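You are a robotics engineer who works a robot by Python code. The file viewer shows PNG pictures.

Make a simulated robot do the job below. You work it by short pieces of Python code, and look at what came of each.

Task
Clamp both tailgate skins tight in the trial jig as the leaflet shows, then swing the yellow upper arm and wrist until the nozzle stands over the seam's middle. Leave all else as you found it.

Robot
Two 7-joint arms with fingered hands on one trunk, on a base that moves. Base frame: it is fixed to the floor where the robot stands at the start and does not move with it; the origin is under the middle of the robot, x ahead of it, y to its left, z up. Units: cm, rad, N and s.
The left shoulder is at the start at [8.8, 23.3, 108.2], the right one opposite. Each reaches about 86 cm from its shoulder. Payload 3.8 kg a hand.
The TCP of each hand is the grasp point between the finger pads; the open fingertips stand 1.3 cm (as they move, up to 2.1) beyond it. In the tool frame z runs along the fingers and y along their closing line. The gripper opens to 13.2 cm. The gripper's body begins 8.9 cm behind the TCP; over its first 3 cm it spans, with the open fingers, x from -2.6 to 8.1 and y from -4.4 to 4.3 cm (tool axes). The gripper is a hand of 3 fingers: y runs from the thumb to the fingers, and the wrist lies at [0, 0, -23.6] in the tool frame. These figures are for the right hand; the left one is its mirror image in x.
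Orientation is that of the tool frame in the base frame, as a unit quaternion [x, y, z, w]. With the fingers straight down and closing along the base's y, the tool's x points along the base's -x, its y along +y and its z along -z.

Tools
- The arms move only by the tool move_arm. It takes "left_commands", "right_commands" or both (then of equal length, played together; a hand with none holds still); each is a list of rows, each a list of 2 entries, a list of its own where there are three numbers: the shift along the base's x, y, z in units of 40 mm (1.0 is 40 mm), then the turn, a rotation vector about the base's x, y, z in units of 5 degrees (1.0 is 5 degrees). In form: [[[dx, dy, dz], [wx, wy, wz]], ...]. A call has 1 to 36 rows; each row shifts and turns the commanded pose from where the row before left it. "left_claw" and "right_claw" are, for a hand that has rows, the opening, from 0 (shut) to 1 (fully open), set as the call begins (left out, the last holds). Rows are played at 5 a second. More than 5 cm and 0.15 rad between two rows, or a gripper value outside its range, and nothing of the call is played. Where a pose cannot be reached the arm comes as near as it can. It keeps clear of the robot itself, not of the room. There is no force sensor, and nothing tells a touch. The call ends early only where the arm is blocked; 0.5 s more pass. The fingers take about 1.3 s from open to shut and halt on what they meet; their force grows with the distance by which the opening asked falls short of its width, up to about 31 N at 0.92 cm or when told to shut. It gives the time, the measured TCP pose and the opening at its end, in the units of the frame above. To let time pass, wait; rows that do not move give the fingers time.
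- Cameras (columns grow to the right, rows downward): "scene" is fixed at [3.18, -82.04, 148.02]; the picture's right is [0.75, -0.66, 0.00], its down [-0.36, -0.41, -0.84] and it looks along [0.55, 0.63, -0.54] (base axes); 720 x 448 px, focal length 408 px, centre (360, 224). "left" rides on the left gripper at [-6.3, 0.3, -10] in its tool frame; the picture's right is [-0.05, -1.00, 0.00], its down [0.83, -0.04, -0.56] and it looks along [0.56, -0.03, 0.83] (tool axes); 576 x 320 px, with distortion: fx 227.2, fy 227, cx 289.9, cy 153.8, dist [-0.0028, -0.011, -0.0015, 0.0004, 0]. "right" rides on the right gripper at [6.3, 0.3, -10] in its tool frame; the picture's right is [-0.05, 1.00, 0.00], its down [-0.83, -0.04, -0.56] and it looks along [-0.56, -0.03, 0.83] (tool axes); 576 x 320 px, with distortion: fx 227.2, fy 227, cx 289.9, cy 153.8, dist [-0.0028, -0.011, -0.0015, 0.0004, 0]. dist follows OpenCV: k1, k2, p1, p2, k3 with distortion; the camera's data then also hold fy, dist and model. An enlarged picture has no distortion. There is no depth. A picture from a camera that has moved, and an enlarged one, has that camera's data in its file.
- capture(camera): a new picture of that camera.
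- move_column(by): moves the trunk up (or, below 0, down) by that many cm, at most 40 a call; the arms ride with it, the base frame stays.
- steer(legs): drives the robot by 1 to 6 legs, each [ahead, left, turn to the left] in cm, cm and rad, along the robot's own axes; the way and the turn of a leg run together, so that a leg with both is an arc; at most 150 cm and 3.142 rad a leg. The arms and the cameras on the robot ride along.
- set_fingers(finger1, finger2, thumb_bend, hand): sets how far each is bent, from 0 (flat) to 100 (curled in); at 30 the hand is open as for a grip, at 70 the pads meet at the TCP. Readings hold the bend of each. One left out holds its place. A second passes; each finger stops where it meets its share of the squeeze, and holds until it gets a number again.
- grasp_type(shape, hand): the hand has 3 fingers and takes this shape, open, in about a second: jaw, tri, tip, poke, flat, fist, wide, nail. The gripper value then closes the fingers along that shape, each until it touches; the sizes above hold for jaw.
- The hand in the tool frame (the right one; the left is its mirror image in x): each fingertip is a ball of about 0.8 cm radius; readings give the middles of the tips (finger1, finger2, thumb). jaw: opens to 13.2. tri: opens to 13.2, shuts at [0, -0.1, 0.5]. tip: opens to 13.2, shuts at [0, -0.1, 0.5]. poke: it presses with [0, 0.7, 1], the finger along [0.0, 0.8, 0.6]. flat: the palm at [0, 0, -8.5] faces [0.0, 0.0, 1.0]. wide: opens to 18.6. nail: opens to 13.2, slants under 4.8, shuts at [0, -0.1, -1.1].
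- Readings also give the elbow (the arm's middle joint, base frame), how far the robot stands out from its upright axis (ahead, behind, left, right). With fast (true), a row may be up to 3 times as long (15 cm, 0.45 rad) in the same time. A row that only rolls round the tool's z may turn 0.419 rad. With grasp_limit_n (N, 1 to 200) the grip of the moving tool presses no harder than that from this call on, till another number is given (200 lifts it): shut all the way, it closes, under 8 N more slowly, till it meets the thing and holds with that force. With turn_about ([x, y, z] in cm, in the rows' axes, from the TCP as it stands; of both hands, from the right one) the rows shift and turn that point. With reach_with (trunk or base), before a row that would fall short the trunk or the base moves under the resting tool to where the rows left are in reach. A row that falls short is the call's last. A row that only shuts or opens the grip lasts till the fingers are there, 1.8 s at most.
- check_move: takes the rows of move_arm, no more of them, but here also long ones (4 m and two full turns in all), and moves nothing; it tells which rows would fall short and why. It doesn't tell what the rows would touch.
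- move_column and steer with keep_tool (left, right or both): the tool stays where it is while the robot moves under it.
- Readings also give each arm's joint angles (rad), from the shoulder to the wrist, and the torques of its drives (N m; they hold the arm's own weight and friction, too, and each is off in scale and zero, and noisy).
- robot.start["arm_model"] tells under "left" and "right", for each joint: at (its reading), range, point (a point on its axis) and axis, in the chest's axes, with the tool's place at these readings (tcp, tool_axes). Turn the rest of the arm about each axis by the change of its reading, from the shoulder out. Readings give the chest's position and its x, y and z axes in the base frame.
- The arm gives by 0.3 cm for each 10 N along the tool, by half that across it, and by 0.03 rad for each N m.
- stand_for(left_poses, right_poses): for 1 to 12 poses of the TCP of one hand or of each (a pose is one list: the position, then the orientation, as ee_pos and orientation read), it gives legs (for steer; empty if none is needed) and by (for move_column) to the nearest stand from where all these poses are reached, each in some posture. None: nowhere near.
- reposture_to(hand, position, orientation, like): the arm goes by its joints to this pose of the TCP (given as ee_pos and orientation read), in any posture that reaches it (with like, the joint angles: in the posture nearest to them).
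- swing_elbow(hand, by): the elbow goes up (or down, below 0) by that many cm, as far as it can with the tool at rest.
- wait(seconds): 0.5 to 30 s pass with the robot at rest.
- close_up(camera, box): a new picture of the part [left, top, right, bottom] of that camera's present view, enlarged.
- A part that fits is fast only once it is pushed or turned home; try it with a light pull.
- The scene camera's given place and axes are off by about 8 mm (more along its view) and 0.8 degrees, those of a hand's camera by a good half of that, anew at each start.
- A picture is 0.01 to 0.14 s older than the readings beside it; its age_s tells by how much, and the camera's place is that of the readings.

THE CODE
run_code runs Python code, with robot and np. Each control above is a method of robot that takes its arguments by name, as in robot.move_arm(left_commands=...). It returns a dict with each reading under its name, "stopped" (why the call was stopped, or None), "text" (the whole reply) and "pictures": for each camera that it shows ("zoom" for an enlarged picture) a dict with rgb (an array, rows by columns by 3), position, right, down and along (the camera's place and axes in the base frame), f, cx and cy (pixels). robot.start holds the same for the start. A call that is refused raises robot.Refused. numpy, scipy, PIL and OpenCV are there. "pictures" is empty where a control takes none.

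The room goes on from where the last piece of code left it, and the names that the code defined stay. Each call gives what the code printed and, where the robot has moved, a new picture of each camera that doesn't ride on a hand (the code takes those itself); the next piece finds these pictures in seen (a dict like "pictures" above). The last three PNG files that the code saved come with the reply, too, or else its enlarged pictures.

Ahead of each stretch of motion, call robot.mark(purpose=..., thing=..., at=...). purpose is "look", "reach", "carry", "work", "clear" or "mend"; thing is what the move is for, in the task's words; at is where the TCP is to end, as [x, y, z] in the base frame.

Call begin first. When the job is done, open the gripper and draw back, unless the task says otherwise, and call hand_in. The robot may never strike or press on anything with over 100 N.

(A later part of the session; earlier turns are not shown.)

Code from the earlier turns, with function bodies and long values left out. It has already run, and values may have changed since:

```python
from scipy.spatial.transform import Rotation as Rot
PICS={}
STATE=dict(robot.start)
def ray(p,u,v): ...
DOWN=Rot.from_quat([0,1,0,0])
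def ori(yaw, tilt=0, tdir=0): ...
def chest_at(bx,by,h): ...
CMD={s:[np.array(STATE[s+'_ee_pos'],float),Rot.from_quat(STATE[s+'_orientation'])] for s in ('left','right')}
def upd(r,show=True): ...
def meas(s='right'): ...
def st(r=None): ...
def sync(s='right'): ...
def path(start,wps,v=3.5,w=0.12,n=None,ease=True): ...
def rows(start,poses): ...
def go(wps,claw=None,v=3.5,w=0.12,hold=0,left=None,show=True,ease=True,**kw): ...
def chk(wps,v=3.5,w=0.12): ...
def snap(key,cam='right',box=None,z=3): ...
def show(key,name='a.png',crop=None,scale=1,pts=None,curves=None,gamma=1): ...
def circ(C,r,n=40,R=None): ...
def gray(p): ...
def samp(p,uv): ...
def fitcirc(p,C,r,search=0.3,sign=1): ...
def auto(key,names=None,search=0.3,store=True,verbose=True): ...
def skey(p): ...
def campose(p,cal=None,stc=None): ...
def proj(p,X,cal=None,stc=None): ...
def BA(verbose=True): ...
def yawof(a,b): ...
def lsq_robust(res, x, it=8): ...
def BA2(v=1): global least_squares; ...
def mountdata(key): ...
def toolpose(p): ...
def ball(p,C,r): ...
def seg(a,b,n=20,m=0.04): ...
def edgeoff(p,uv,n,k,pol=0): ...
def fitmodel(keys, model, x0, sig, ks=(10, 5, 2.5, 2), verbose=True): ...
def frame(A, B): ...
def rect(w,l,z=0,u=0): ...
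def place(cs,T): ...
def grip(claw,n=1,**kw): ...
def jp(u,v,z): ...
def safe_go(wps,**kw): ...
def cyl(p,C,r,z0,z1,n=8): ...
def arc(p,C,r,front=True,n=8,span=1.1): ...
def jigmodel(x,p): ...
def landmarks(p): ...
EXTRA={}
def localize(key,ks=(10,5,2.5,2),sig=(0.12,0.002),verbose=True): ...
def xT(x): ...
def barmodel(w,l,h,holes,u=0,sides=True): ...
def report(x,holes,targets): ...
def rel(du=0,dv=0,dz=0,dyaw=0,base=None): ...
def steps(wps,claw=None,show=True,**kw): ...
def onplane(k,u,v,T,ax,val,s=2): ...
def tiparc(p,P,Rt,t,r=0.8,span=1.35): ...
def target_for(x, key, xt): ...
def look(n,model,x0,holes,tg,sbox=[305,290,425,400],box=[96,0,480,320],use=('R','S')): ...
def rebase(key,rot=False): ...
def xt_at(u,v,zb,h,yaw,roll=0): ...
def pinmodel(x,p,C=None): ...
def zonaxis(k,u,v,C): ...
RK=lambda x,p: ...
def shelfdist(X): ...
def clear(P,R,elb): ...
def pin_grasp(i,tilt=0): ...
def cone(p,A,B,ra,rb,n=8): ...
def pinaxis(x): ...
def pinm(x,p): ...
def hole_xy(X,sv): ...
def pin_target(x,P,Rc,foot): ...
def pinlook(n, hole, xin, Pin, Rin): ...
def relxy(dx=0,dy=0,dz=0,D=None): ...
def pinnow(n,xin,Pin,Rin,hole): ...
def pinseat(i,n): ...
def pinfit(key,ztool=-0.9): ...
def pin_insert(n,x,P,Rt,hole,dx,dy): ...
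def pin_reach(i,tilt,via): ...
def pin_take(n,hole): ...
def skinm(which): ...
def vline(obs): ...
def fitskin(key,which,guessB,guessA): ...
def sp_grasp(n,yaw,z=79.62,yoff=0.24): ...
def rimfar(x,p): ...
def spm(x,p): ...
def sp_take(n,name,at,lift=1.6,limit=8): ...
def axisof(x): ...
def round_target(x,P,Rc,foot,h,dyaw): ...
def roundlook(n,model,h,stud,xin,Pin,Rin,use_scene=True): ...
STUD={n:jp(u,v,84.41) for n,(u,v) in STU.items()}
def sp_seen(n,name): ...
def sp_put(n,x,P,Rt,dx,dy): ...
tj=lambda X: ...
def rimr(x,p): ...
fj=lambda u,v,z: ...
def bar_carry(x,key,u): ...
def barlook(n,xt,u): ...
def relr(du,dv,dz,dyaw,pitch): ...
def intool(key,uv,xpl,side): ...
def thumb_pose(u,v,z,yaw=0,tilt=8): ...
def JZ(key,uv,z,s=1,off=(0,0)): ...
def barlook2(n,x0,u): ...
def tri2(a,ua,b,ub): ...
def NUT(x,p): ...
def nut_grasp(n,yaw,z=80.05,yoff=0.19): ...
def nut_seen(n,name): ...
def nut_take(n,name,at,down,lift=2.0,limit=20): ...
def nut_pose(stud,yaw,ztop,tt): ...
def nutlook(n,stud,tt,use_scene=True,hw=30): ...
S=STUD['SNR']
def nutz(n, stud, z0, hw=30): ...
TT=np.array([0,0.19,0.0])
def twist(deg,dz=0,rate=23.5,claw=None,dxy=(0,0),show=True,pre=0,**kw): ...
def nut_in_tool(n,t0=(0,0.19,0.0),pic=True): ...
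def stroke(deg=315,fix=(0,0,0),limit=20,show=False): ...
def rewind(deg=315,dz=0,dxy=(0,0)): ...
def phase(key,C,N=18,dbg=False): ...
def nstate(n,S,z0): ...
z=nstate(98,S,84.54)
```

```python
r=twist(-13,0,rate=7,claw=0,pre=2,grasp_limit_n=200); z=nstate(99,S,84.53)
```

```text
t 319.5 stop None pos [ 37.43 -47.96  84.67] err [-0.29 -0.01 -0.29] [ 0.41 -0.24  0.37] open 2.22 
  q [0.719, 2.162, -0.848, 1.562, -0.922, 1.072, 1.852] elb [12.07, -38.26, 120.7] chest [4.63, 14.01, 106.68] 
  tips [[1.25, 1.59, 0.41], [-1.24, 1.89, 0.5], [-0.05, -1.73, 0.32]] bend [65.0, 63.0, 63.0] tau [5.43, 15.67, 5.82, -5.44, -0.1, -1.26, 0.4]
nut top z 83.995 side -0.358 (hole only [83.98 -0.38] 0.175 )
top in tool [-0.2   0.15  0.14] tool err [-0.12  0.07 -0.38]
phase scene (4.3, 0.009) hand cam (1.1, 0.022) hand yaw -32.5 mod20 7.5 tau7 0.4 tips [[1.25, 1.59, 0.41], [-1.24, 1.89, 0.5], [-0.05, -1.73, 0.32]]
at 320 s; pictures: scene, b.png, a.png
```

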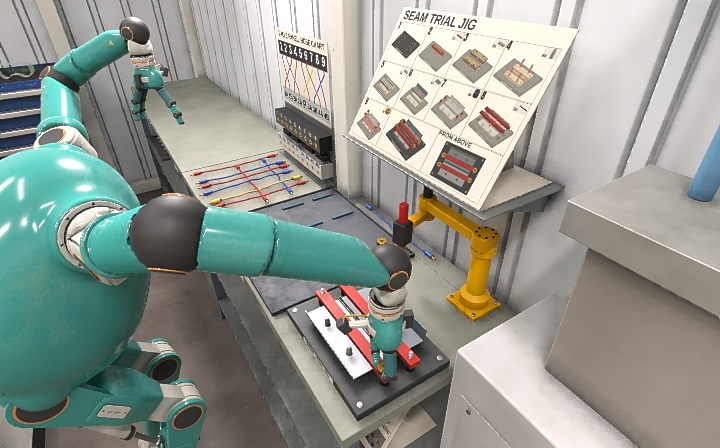

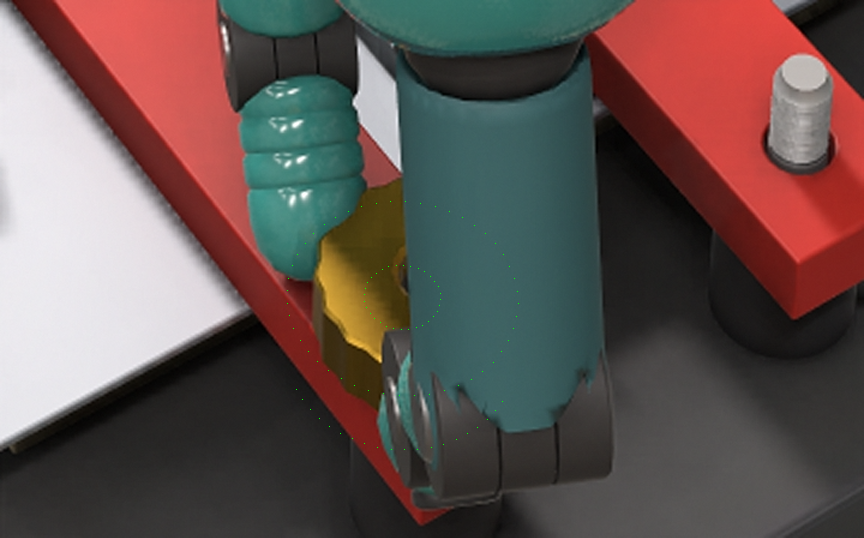

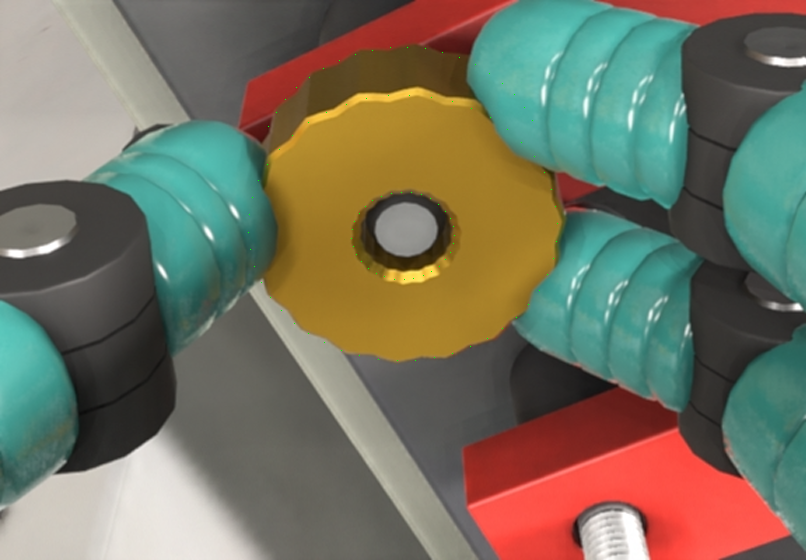

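```python
def nstate(n,S,z0,scene=False):
    if scene: z=nutz(n,S,z0)[0]; print('scene phase',phase(f'S{n}',[S[0],S[1],z]))
    p=snap(f'R{n}',box=[220,100,360,200],z=4); t=nut_in_tool(n,(0,0.19,0.1))
    P,Rt=toolpose(p); ph2=phase(f'R{n}',P+Rt@t); yw=(Rot.from_matrix(Rt)*DOWN.inv()).as_euler('ZYX',degrees=True)[0]
    print('phase',ph2,'hand yaw',round(yw,1),'rel',round((ph2[0]-yw)%20,1),'tau7',STATE['right_joint torques'][6],'tips',STATE['right_fingertips']); return ph2[0]
r=twist(-12,-0.1,rate=7); z=nstate(100,S,84.53)
```

```text
t 320.5 stop None pos [ 37.38 -47.76  84.69] err [-0.31  0.16 -0.17] [ 0.29 -0.49  0.59] open 2.23 
  q [0.686, 2.175, -0.833, 1.571, -0.902, 1.052, 2.054] elb [12.42, -38.06, 121.28] chest [4.62, 14.02, 106.68] 
  tips [[1.16, 1.53, 0.4], [-1.2, 2.0, 0.48], [-0.05, -1.73, 0.32]] bend [66.0, 63.0, 63.0] tau [4.85, 14.99, 4.97, -5.35, -0.21, -1.48, 0.49]
top in tool [-0.24  0.15  0.11] tool err [-0.31 -0.   -0.14]
phase (12.1, 0.02) hand yaw -44.6 rel 16.7 tau7 0.49 tips [[1.16, 1.53, 0.4], [-1.2, 2.0, 0.48], [-0.05, -1.73, 0.32]]
at 320 s; pictures: scene, a.png
```

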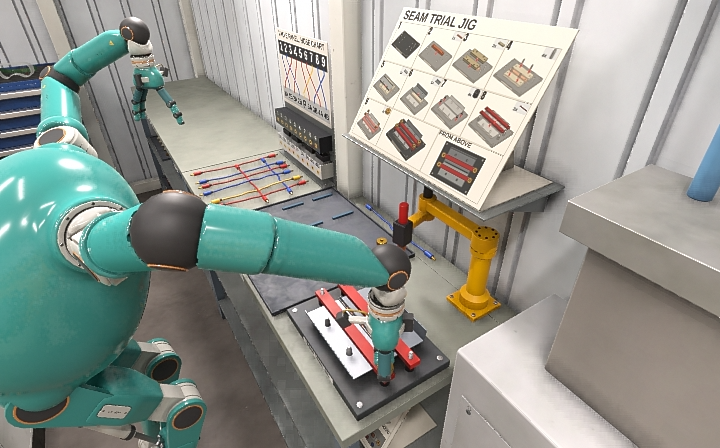

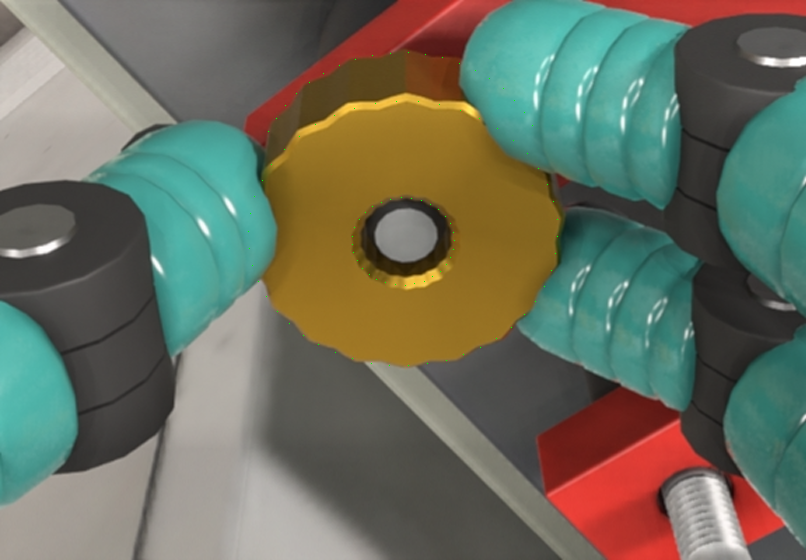

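```python
r=twist(-15,0,rate=8); z=nstate(101,S,84.53)
```

```text
t 321.4 stop None pos [ 37.35 -47.61  84.65] err [-0.31  0.27 -0.21] [ 0.04 -0.16  0.67] open 2.23 
  q [0.688, 2.175, -0.833, 1.58, -0.911, 1.054, 2.323] elb [12.42, -38.06, 121.28] chest [4.52, 14.05, 106.61] 
  tips [[1.21, 1.16, 0.22], [-1.2, 2.07, 0.6], [-0.05, -1.73, 0.32]] bend [68.0, 62.0, 63.0] tau [5.28, 15.46, 5.48, -7.95, -1.02, -2.58, 0.51]
top in tool [-0.5   0.14  0.05] tool err [-0.26  0.33 -0.24]
phase (12.0, 0.02) hand yaw -59.4 rel 11.4 tau7 0.51 tips [[1.21, 1.16, 0.22], [-1.2, 2.07, 0.6], [-0.05, -1.73, 0.32]]
at 321 s; pictures: scene, a.png
```

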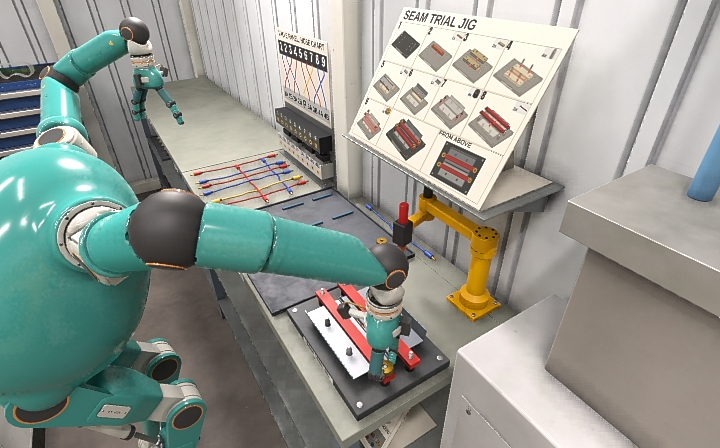

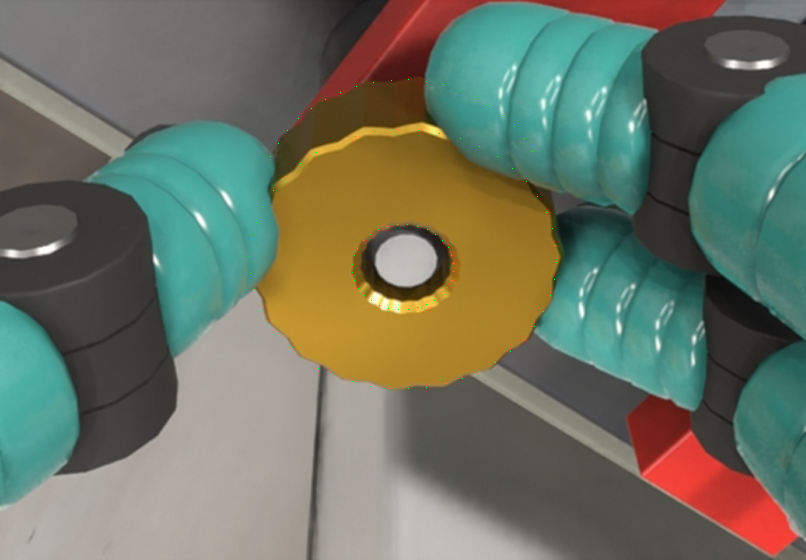

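```python
q=snap('CB','scene',[420,180,720,448],z=2); show('CB','a.png',scale=1.5,pts={'c':np.array([43.6,-58.5,93.8])})
s0=seen['scene']; s0['cam']='scene'
def Z0(uv,z): o,d=ray(PICS['S0'],*uv); return o+d*(z-o[2])/d[2]
print(PICS['S0']['rgb'].shape,PICS['S0']['f'])
for uv in [(458,349),(556,296),(547,368),(567,303)]: print(uv,Z0(uv,93.8))
for z in (105,110,115): print(z,Z0((567,203),z),Z0((592,248),z))
```

```text
(448, 720, 3) 407.9
(458, 349) [ 43.96 -58.29  93.8 ]
(556, 296) [ 67.77 -62.6   93.8 ]
(547, 368) [ 51.38 -69.67  93.8 ]
(567, 303) [ 67.51 -64.85  93.8 ]
105 [ 82.08 -54.57 105.  ] [ 70.32 -64.84 105.  ]
110 [ 72.78 -57.82 110.  ] [ 62.41 -66.88 110.  ]
115 [ 63.49 -61.07 115.  ] [ 54.5  -68.92 115.  ]
at 321 s; pictures: a.png
```

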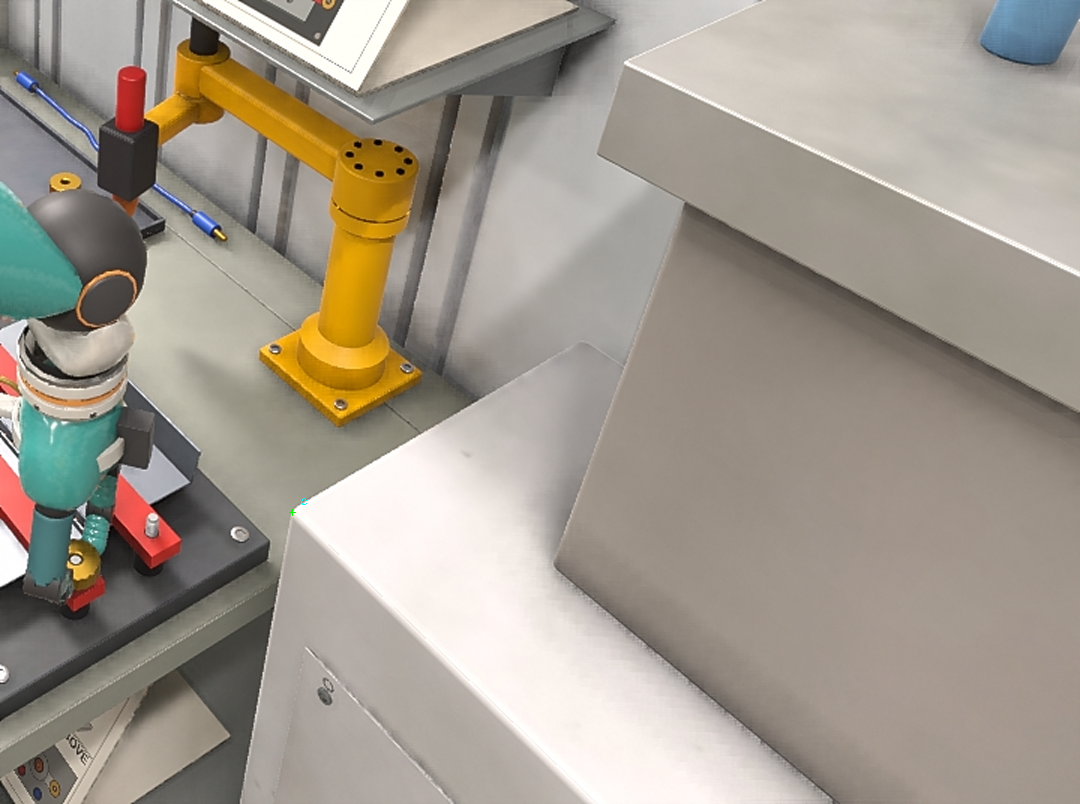

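```python
robot.mark(purpose='clear',thing='first brass nut',at=[37.8,-47.85,87])
p0,R0_=CMD['right']
steps([(p0,R0_),relxy(0,0,0.7),relxy(0,0,2.0)],claw=3.9/13.2,show=False)
Pg,Rg=nut_grasp('nut2',170)
robot.mark(purpose='reach',thing='second brass nut',at=[float(a) for a in Pg])
safe_go([(p0+[0.5,3,3.6],ori(-45)),(np.array([42,-28,89]),ori(50)),(np.array([46.5,-10,87.8]),ori(135)),(Pg+[-0.2,-1.0,4.3],ori(167)),(Pg+[0,0.1,2.1],Rg)],v=3.8,w=0.25,fast=True)
x,P,Rt=nut_seen(102,'nut2')
z=nutz(102,S,84.52); print(phase('S102',[S[0],S[1],z[0]]))
```

```text
t 327.4 stop None pos [48.7   0.   81.93] err [ 0.05 -0.07 -0.22] [-0.55  0.28  0.02] open 3.93 
  q [1.623, 0.997, -0.991, 1.904, -1.684, 1.71, -0.162] elb [36.13, -26.75, 101.86] chest [4.59, 14.02, 106.89] 
  tips [[1.23, 2.73, 0.46], [-1.25, 2.82, 0.61], [0.01, -2.84, 0.42]] bend [59.0, 58.0, 58.0] tau [12.92, 5.26, 6.04, 0.81, -0.08, -0.06, 0.06]
fit n 18 inl 0.5 x [-0.08, -0.158, -0.016, -0.001, 0.0, 0.0] sd [0.059, 0.029, 0.105, 0.002, 0.002, 0.002]
fit n 98 inl 0.45 x [48.638, -0.179, 79.921, -0.002, -0.004] sd [0.006, 0.005, 0.01, 0.05, 0.05]
nut in tool [0.02 0.09 1.97] tool err [-0.01 -0.13 -0.26]
nut top z 84.558 side 0.005 (hole only [84.49  0.01] 0.55 )
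(13.6, 0.02)
at 327 s; pictures: scene, a.png, b.png
```

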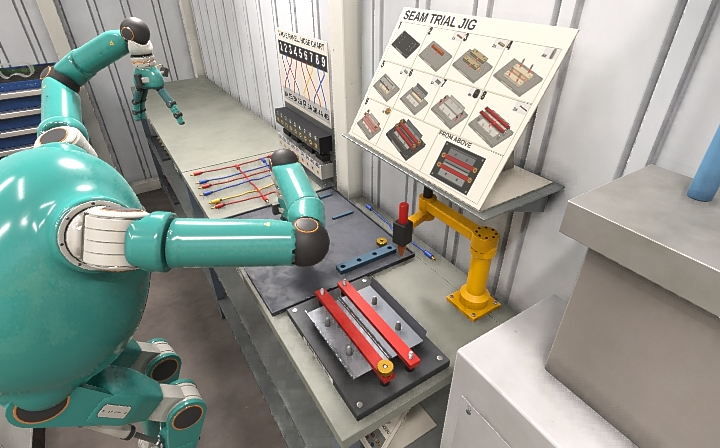

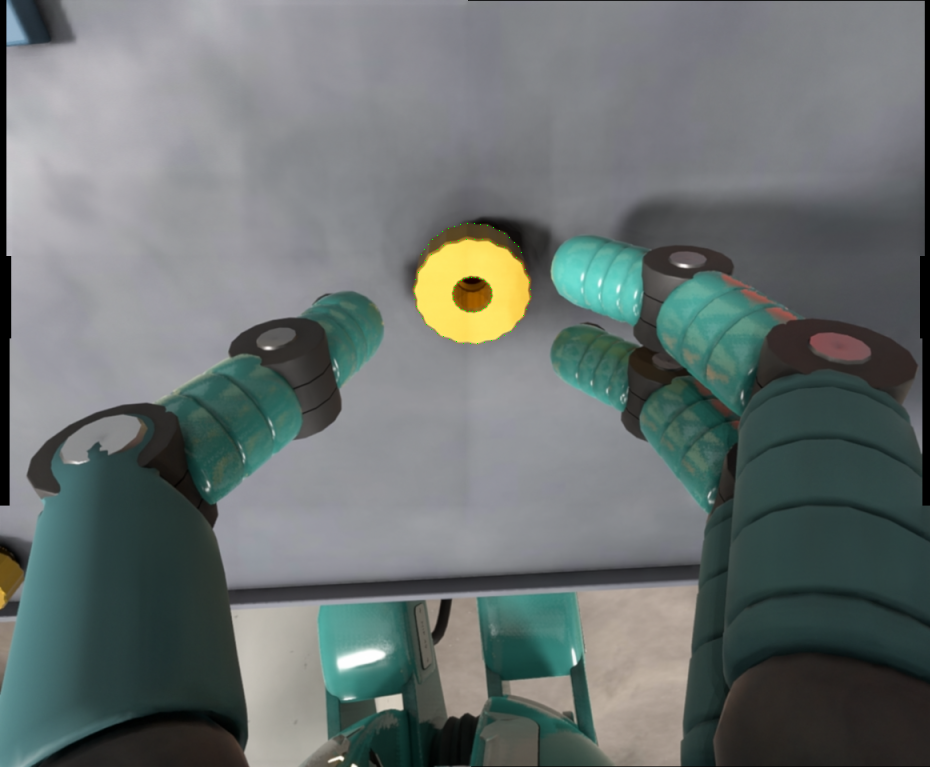

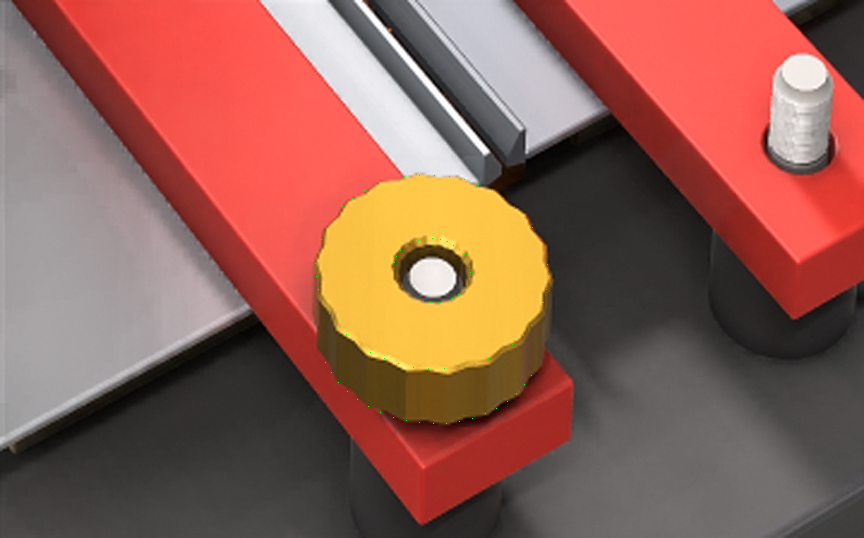

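```python
S=STUD['SFR']
EXTRA.pop('SNR',None); EXTRA['nSNR']=lambda p:NUT([*STUD['SNR'][:2],84.56,0,0],p)[:2]
x,P,Rt=nut_take(103,'nut2',[*S[:2],85],1.92)
tt=Rt.T@(x[:3]-P); P1,R1=nut_pose(S,235,86.35,tt); P1=P1+[0.05,0.15,0.15]
p0=CMD['right'][0]
safe_go([(p0+[-0.3,-3,4.3],ori(176)),(np.array([46,-20,88.8]),ori(197)),(P1+[0.2,4,2],ori(230)),(P1,R1)],v=3.6,w=0.135)
x,P,Rt=nutlook(104,S,tt)
```

```text
t 330.4 stop None pos [48.59 -0.15 79.97] err [-0.06 -0.22 -0.26] [-0.45  0.15 -0.21] open 2.31 
  q [1.59, 0.991, -1.007, 1.904, -1.721, 1.679, -0.164] elb [35.99, -26.88, 100.85] chest [4.58, 14.02, 106.89] 
  tips [[1.23, 1.83, 0.53], [-1.23, 1.93, 0.41], [0.05, -1.88, 0.31]] bend [64.0, 63.0, 63.0] tau [13.29, 4.58, 6.01, 0.76, -0.01, -0.02, -0.01]
fit n 78 inl 0.49 x [48.442, -0.093, 81.885, -0.298, -1.608] sd [0.011, 0.004, 0.021, 0.486, 0.347]
top in tool [-0.05  0.16  0.09] axis in tool [-0.03  0.01 -1.  ] open 2.32
t 335.4 stop None pos [ 43.67 -48.41  86.33] err [ 0.    0.04 -0.26] [-0.31  0.1  -0.08] open 2.28 
  q [1.07, 1.899, -0.84, 1.342, -1.232, 1.391, -2.704] elb [15.1, -40.42, 114.14] chest [4.59, 14.01, 106.89] 
  tips [[1.21, 1.83, 0.51], [-1.23, 1.93, 0.41], [0.05, -1.88, 0.31]] bend [64.0, 64.0, 63.0] tau [5.91, 13.95, 5.54, -2.38, 0.07, -0.08, -0.06]
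fit n 175 inl 0.57 x [-0.009, -0.061, -0.059, -0.004, -0.003, -0.002] sd [0.017, 0.021, 0.009, 0.001, 0.001, 0.0]
fit n 167 inl 0.47 x [43.811, -48.651, 86.214, 0.273, 0.576] sd [0.003, 0.003, 0.004, 0.304, 0.291]
foot [ 43.8  -48.64  84.68] off [0.07 0.09] tilt [0.27 0.58] tool err [-0.   -0.08 -0.29] top in tool [-0.02  0.19  0.09]
at 335 s; pictures: scene, c.png, a.png, b.png
```

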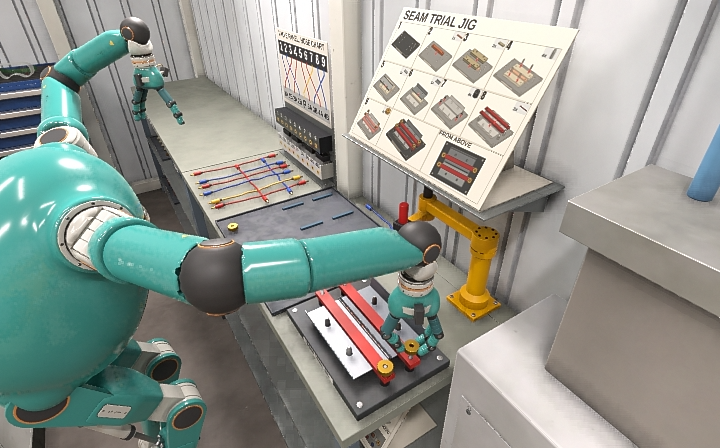

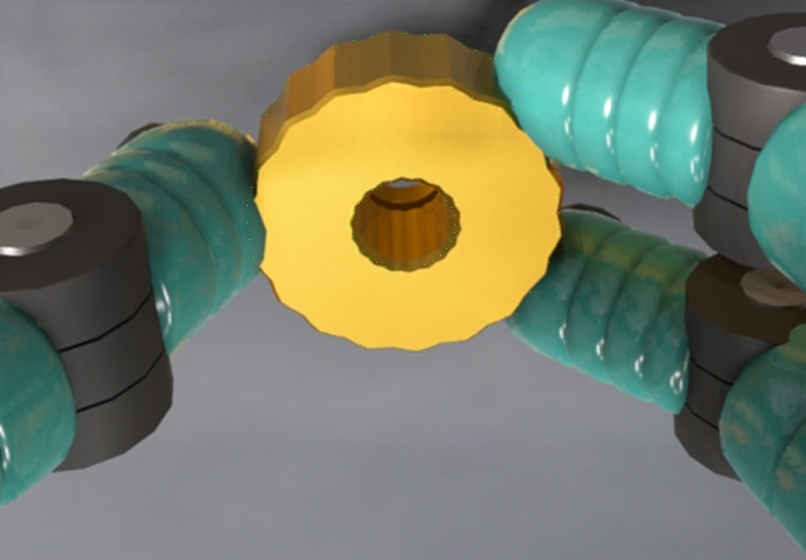

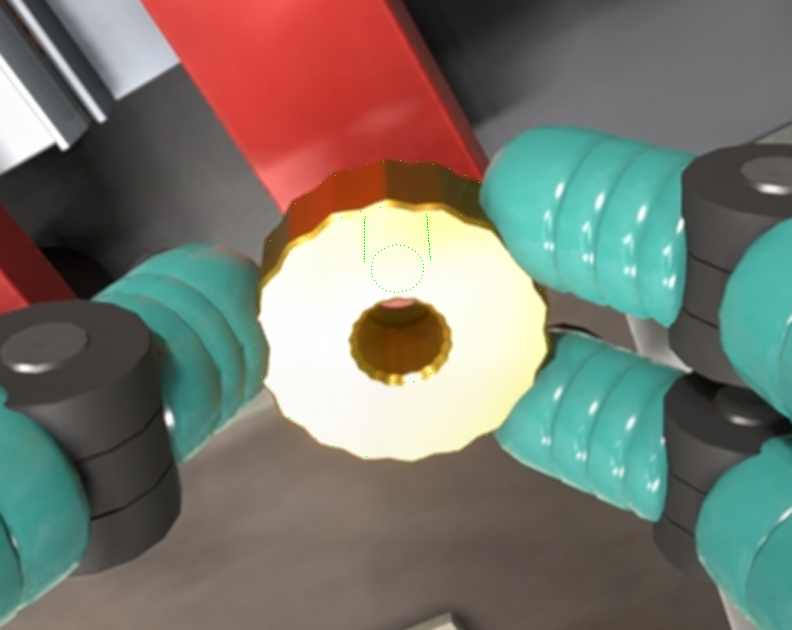

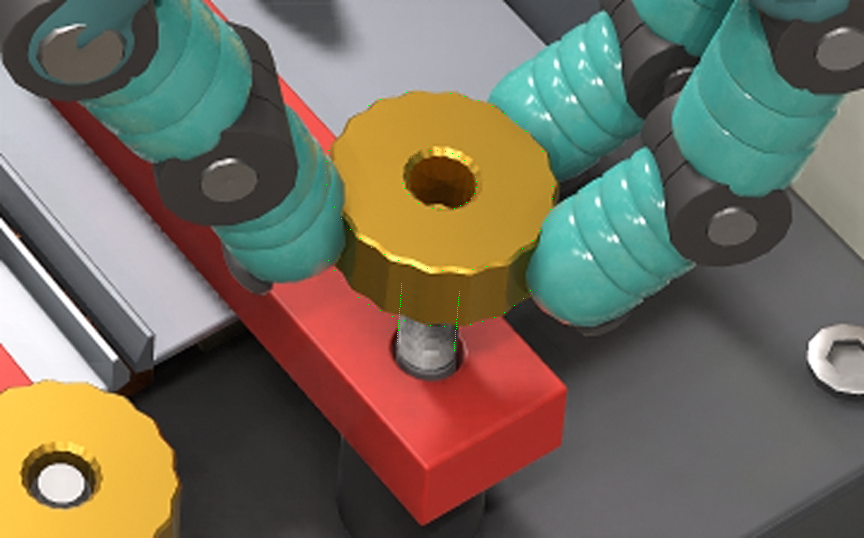

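```python
NH=1.6
def nut_on(n,S,dx,dy,zc=85.06):
    d=CMD['right'][0][2]-zc
    steps([relxy(dx,dy,-0.08)]+[relxy(dx,dy,-d*a) for a in (0.25,0.5,0.75,0.92,1.0)])
    return nutz(n,S,85.07)
y=nut_on(105,S,-0.06,-0.09)
```

```text
t 336.7 stop None pos [ 43.58 -48.62  85.22] err [-0.03 -0.08  0.16] [-0.56 -0.16 -0.33] open 2.25 
  q [1.049, 1.894, -0.852, 1.346, -1.227, 1.353, -2.705] elb [14.97, -40.69, 114.14] chest [4.54, 14.05, 106.89] 
  tips [[1.2, 1.79, 0.41], [-1.22, 1.75, 0.58], [0.01, -1.94, 0.36]] bend [64.0, 64.0, 63.0] tau [4.65, 12.35, 4.33, -1.62, -0.07, -0.29, 0.05]
nut top z 85.069 side -0.007 (hole only [85.01  0.  ] 0.6 )
at 337 s; pictures: scene, b.png
```

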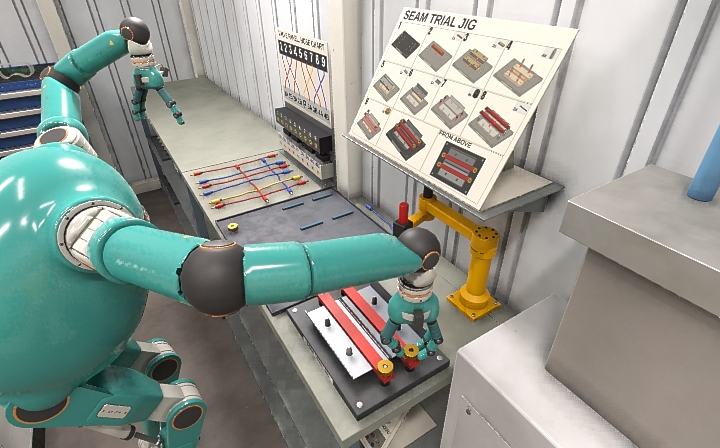

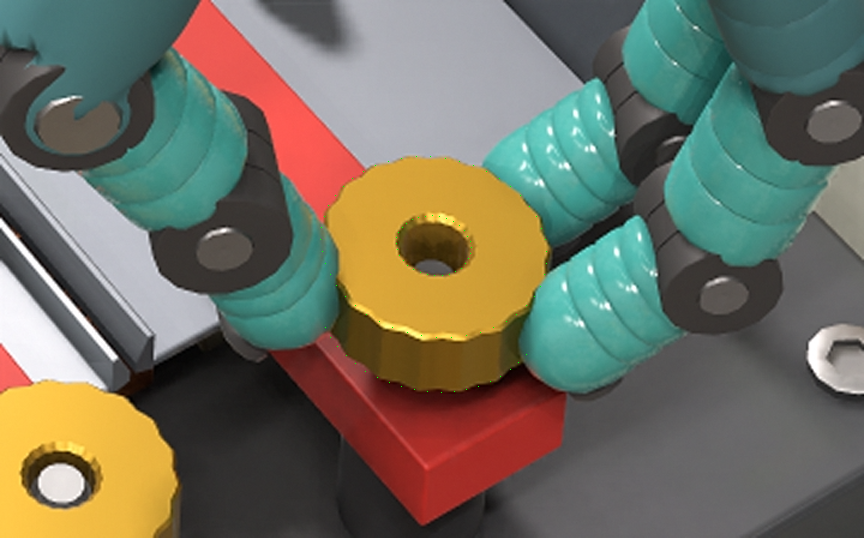

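```python
robot.mark(purpose='work',thing='second brass nut (screw down)',at=[43.7,-48.74,84.7])
r=twist(-315,-0.11); y=nutz(106,S,84.96)
if y[0]<85.0:
    rewind(dz=0.27); y=nutz(107,S,84.96); t=nut_in_tool(107,(0,0.19,0.1)); print(CMD['right'][1].apply(t-TT),CMD['right'][0]+CMD['right'][1].apply(TT)-S)
```

```text
t 340.3 stop None pos [ 43.48 -48.71  85.02] err [-0.1  -0.03  0.07] [-0.05 -0.41 -0.02] open 2.25 
  q [0.974, 1.892, -0.782, 1.335, -1.215, 1.347, 2.777] elb [15.28, -40.53, 113.94] chest [4.55, 14.06, 106.89] 
  tips [[1.2, 1.79, 0.41], [-1.22, 1.75, 0.58], [0.01, -1.94, 0.36]] bend [64.0, 64.0, 63.0] tau [4.99, 11.42, 4.22, -1.85, 0.02, -0.12, -0.02]
nut top z 84.964 side -0.008 (hole only [84.9 -0. ] 0.6 )
nut top z 84.964 side -0.006 (hole only [84.9 -0. ] 0.575 )
top in tool [0.02 0.12 0.03] tool err [ 0.02 -0.25 -0.2 ]
[-0.04  0.05 -0.03] [0.04 0.09 0.81]
at 344 s; pictures: scene, b.png, a.png
```

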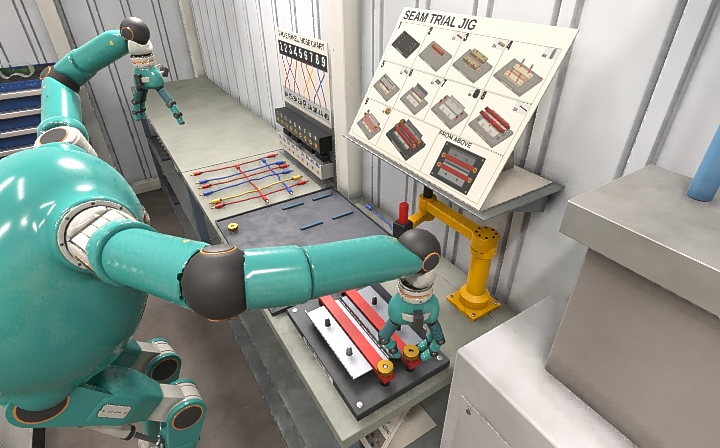

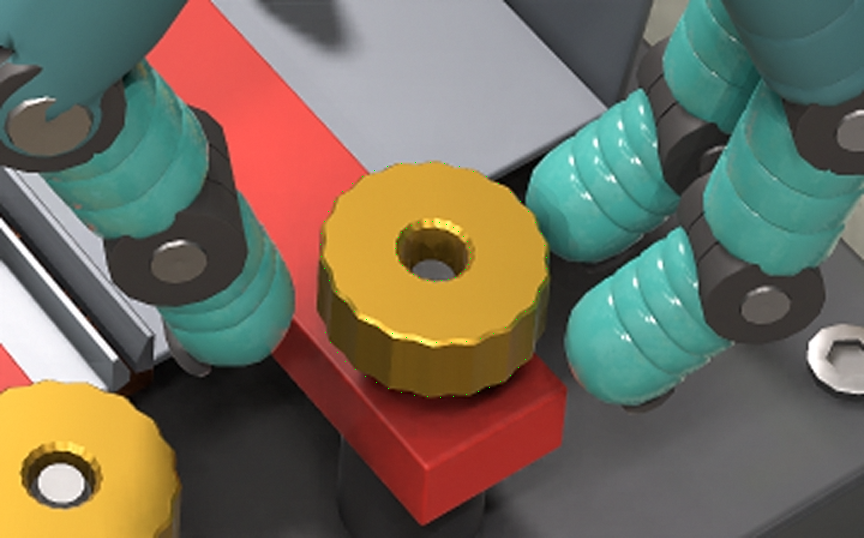

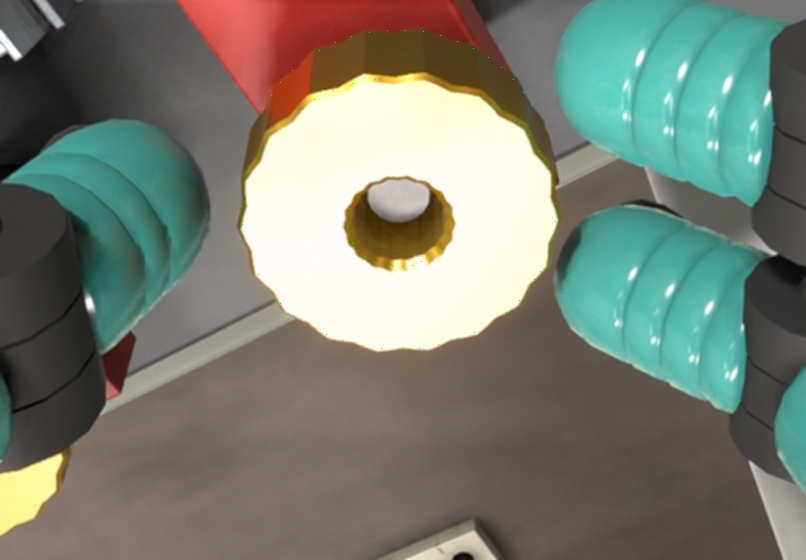

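```python
z=84.96
for i in range(3):
    if i: rewind()
    r=stroke(fix=(-0.01,0.02,0.03) if i==0 else (0,0,0),show=True); z=nutz(108+i,S,z-0.11)[0]
    if abs(STATE['right_joint torques'][6])>0.25: print('torque'); raise SystemExit
rewind(); r=stroke(150,limit=200,show=True); nstate(111,S,84.57,True)
```

```text
t 349.6 stop None pos [ 43.49 -48.83  84.88] err [-0.08 -0.17 -0.26] [ 0.03 -0.32 -0.34] open 2.32 
  q [0.812, 1.883, -0.609, 1.328, -1.222, 1.358, 2.786] elb [15.25, -40.92, 113.84] chest [4.58, 14.02, 106.89] 
  tips [[1.2, 1.85, 0.36], [-1.2, 1.87, 0.48], [0.02, -1.88, 0.28]] bend [64.0, 64.0, 63.0] tau [5.79, 15.21, 5.52, -1.93, -0.02, -0.24, 0.03]
nut top z 84.856 side -0.006 (hole only [84.78 -0.  ] 0.55 )
t 358.6 stop None pos [ 43.44 -48.91  84.76] err [-0.13 -0.25 -0.27] [-0.07 -0.09  0.07] open 2.29 
  q [0.798, 1.876, -0.585, 1.323, -1.234, 1.368, 2.787] elb [15.29, -40.85, 113.33] chest [4.64, 13.93, 106.7] 
  tips [[1.17, 1.9, 0.35], [-1.18, 1.78, 0.51], [0.01, -1.86, 0.39]] bend [64.0, 64.0, 63.0] tau [5.65, 14.35, 5.44, -1.8, 0.4, 0.0, 0.07]
nut top z 84.748 side -0.013 (hole only [84.67 -0.  ] 0.45 )
t 367.6 stop None pos [ 43.52 -48.79  84.61] err [-0.05 -0.13 -0.31] [-0.05 -0.41 -0.18] open 2.25 
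  q [0.782, 1.876, -0.576, 1.325, -1.229, 1.358, 2.787] elb [14.96, -40.88, 113.43] chest [4.55, 14.05, 106.76] 
  tips [[1.23, 1.76, 0.55], [-1.18, 1.75, 0.49], [-0.04, -1.96, 0.3]] bend [64.0, 64.0, 63.0] tau [5.41, 15.19, 5.17, -1.93, -0.03, -0.17, 0.05]
nut top z 84.646 side -0.011 (hole only [84.58 -0.  ] 0.525 )
t 375.5 stop None pos [ 43.88 -48.88  84.52] err [-0.06 -0.23 -0.35] [ 0.18  0.32 -0.19] open 2.3 
  q [0.784, 1.834, -0.532, 1.297, -1.278, 1.407, -0.086] elb [15.77, -41.03, 112.22] chest [4.64, 13.94, 106.76] 
  tips [[1.3, 1.73, 0.38], [-1.23, 1.75, 0.55], [-0.02, -1.83, 0.33]] bend [65.0, 64.0, 63.0] tau [7.69, 14.58, 6.57, -1.41, 0.48, -0.11, 0.07]
nut top z 84.577 side -0.016 (hole only [84.52  0.01] 0.65 )
scene phase (8.0, 0.016)
top in tool [-0.1   0.13 -0.02] tool err [-0.14 -0.1  -0.34]
phase (9.0, 0.019) hand yaw 84.7 rel 4.3 tau7 0.07 tips [[1.3, 1.73, 0.38], [-1.23, 1.75, 0.55], [-0.02, -1.83, 0.33]]
at 376 s; pictures: scene, b.png, a.png
```

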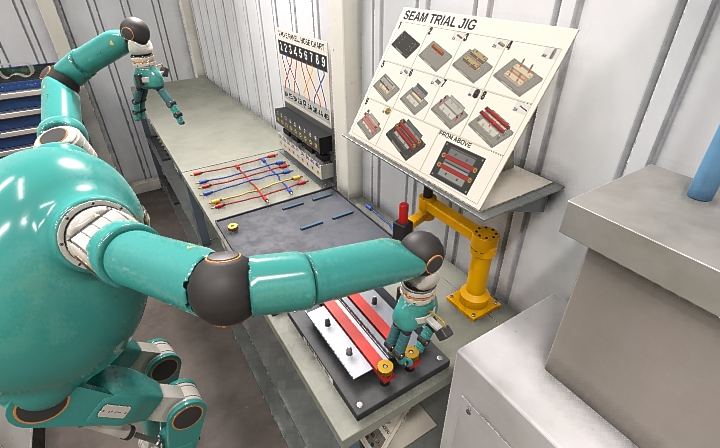

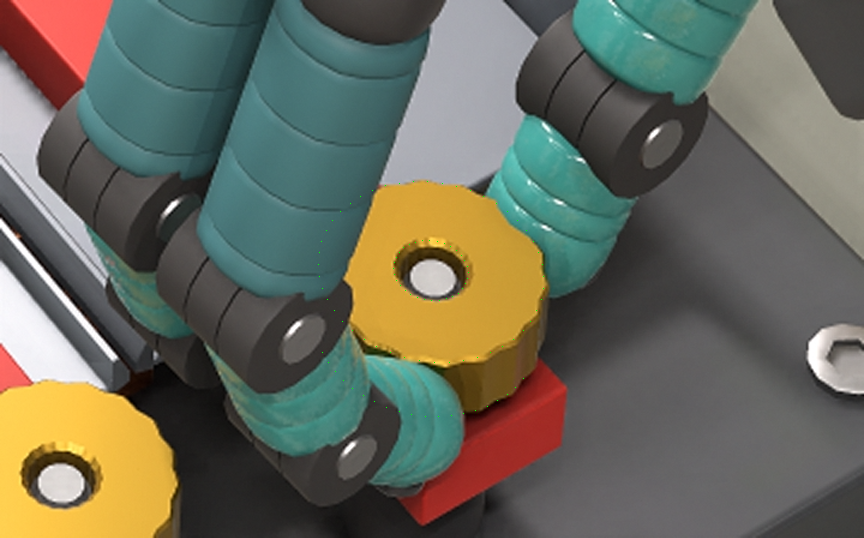

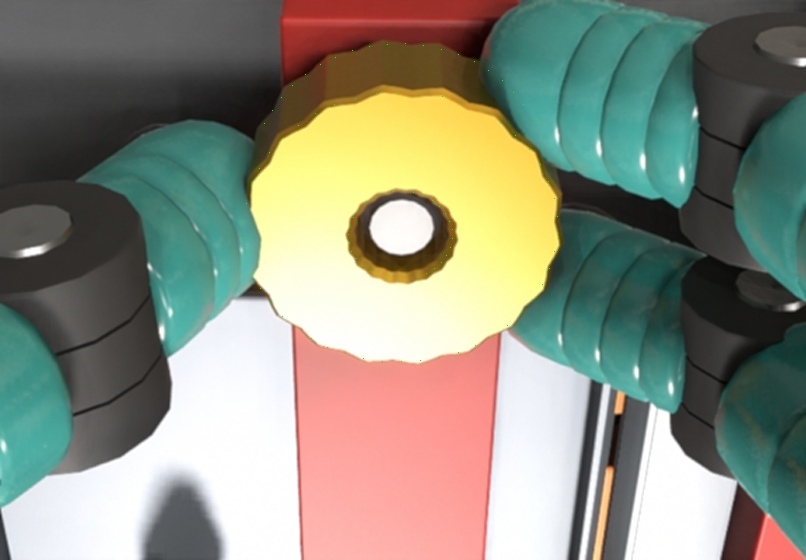

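```python
robot.mark(purpose='work',thing='second brass nut (screw tight)',at=[43.7,-48.74,84.75])
p0,R0_=CMD['right']; steps([(p0,R0_),relxy(0,-0.03,0.27)],claw=3.2/13.2,show=False)
r=twist(-17,0,rate=9,claw=0,pre=3,grasp_limit_n=200); ph=nstate(112,S,84.57)
def tighten(n,S,ph,maxn=6,step=17):
    for i in range(maxn):
        r=twist(-step,0,rate=9,show=False); ph1=nstate(n+i,S,84.56); d=(ph-ph1+1.5)%20-1.5; ph=ph1; print('   nut turned',round(d,1),'q7',STATE['right_joint angles'][6])
        if d<0.5*step and abs(STATE['right_joint torques'][6])>0.38: break
    return n+i
n=tighten(113,S,ph,5)
```

```text
t 379.4 stop None pos [ 43.97 -48.92  84.69] err [ 0.04 -0.19 -0.45] [ 0.16  0.38 -0.17] open 2.2 
  q [0.791, 1.836, -0.534, 1.293, -1.274, 1.414, 0.206] elb [15.39, -40.84, 112.31] chest [4.67, 13.97, 106.76] 
  tips [[1.16, 1.81, 0.57], [-1.17, 1.75, 0.48], [-0.07, -1.75, 0.34]] bend [64.0, 64.0, 64.0] tau [7.46, 16.53, 6.62, -2.37, -0.13, 0.21, 0.01]
top in tool [0.02 0.2  0.2 ] tool err [ 0.02 -0.07 -0.39]
phase (11.6, 0.023) hand yaw 67.9 rel 3.7 tau7 0.01 tips [[1.16, 1.81, 0.57], [-1.17, 1.75, 0.48], [-0.07, -1.75, 0.34]]
top in tool [0.02 0.22 0.23] tool err [-0.05 -0.08 -0.3 ]
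phase (14.6, 0.021) hand yaw 50.8 rel 3.8 tau7 0.06 tips [[1.22, 1.91, 0.44], [-1.15, 1.88, 0.5], [-0.07, -1.75, 0.34]]
   nut turned 17.0 q7 0.499
top in tool [0.06 0.24 0.14] tool err [-0.09 -0.08 -0.32]
phase (17.6, 0.021) hand yaw 33.9 rel 3.7 tau7 -0.01 tips [[1.22, 1.91, 0.44], [-1.15, 1.88, 0.5], [-0.07, -1.75, 0.34]]
   nut turned 17.0 q7 0.792
top in tool [0.01 0.18 0.24] tool err [ 0.03 -0.16 -0.3 ]
phase (1.4, 0.019) hand yaw 16.7 rel 4.7 tau7 0.11 tips [[1.22, 1.91, 0.44], [-1.15, 1.88, 0.5], [-0.07, -1.75, 0.34]]
   nut turned 16.2 q7 1.089
top in tool [0.03 0.19 0.21] tool err [-0.03 -0.12 -0.35]
phase (5.2, 0.023) hand yaw -0.1 rel 5.3 tau7 0.09 tips [[1.22, 1.91, 0.44], [-1.2, 1.83, 0.45], [-0.07, -1.75, 0.34]]
   nut turned 16.2 q7 1.381
top in tool [0.05 0.17 0.24] tool err [ 0.03 -0.17 -0.31]
phase (10.4, 0.019) hand yaw -17.0 rel 7.4 tau7 0.18 tips [[1.22, 1.91, 0.44], [-1.2, 1.83, 0.45], [-0.07, -1.75, 0.34]]
   nut turned 14.8 q7 1.679
at 385 s; pictures: scene, a.png
```

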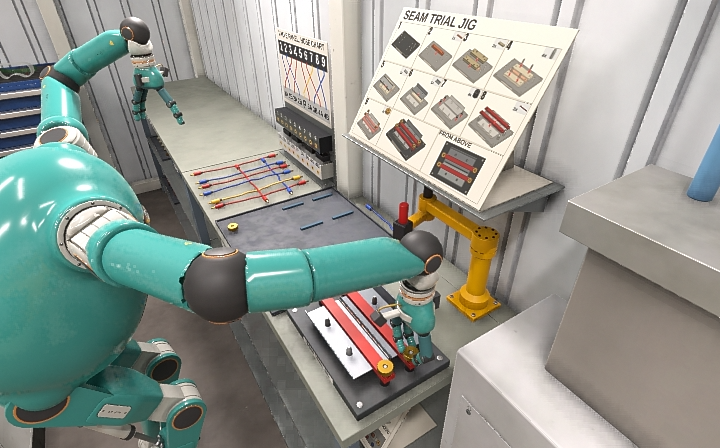

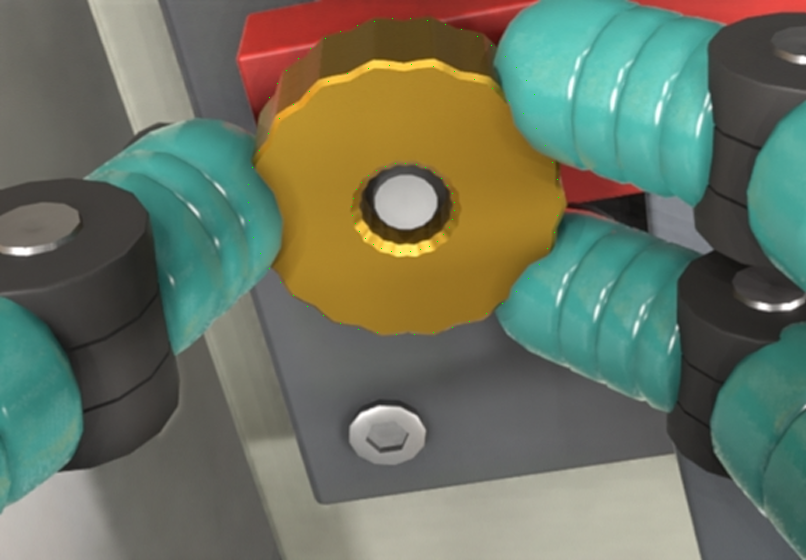

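```python
n=tighten(118,S,10.4,4,16)
```

```text
top in tool [0.07 0.16 0.24] tool err [ 0.03 -0.17 -0.33]
phase (16.3, 0.017) hand yaw -32.7 rel 9.0 tau7 0.37 tips [[1.17, 1.82, 0.51], [-1.2, 1.83, 0.45], [-0.07, -1.75, 0.34]]
   nut turned 14.1 q7 1.955
top in tool [0.07 0.15 0.27] tool err [ 0.02 -0.18 -0.22]
phase (7.1, 0.007) hand yaw -48.2 rel 15.3 tau7 0.53 tips [[1.17, 1.82, 0.51], [-1.2, 1.83, 0.45], [-0.07, -1.75, 0.34]]
   nut turned 9.2 q7 2.222
top in tool [-0.14  0.13  0.28] tool err [-0.04 -0.01 -0.29]
phase (1.5, 0.016) hand yaw -64.4 rel 5.9 tau7 0.41 tips [[1.16, 1.69, 0.35], [-1.11, 1.84, 0.51], [-0.07, -1.75, 0.34]]
   nut turned 5.6 q7 2.512
at 387 s; pictures: scene, a.png
```

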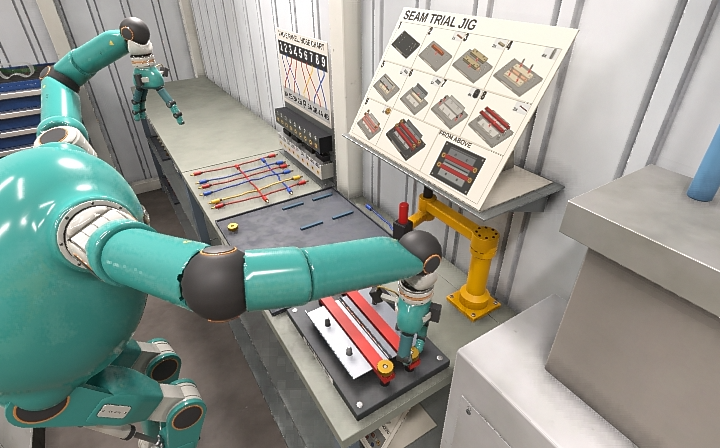

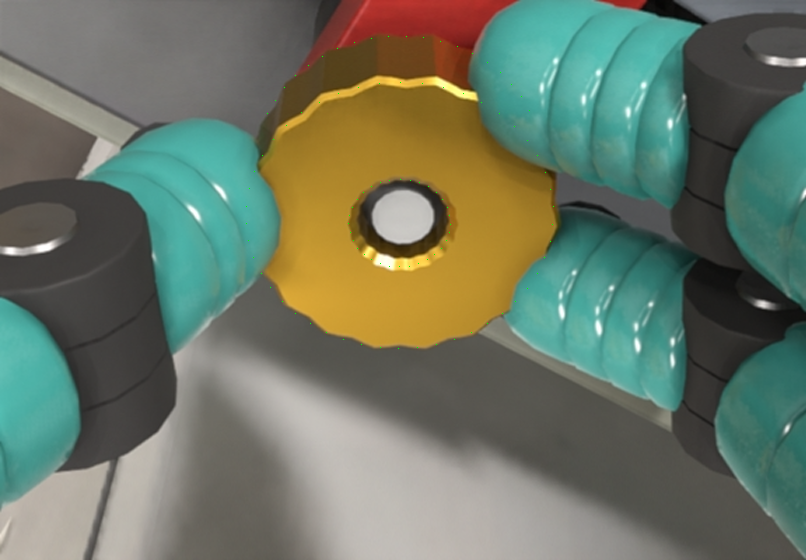

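```python
r=twist(-16,0,rate=16); ph=nstate(121,S,84.56)
```

```text
t 388.2 stop None pos [ 43.44 -48.32  84.94] err [-0.13  0.37 -0.2 ] [0.24 0.1  0.49] open 2.08 
  q [0.784, 1.869, -0.567, 1.328, -1.237, 1.377, 2.803] elb [15.01, -40.88, 113.38] chest [4.61, 14.05, 106.78] 
  tips [[1.23, 1.31, 0.33], [-1.21, 1.97, 0.42], [-0.07, -1.75, 0.34]] bend [67.0, 63.0, 63.0] tau [7.66, 17.69, 6.81, -5.17, -1.7, -1.62, 0.34]
top in tool [-0.43  0.11  0.29] tool err [-0.14  0.34 -0.32]
phase (18.0, 0.019) hand yaw -80.5 rel 18.5 tau7 0.34 tips [[1.23, 1.31, 0.33], [-1.21, 1.97, 0.42], [-0.07, -1.75, 0.34]]
at 388 s; pictures: scene, a.png
```

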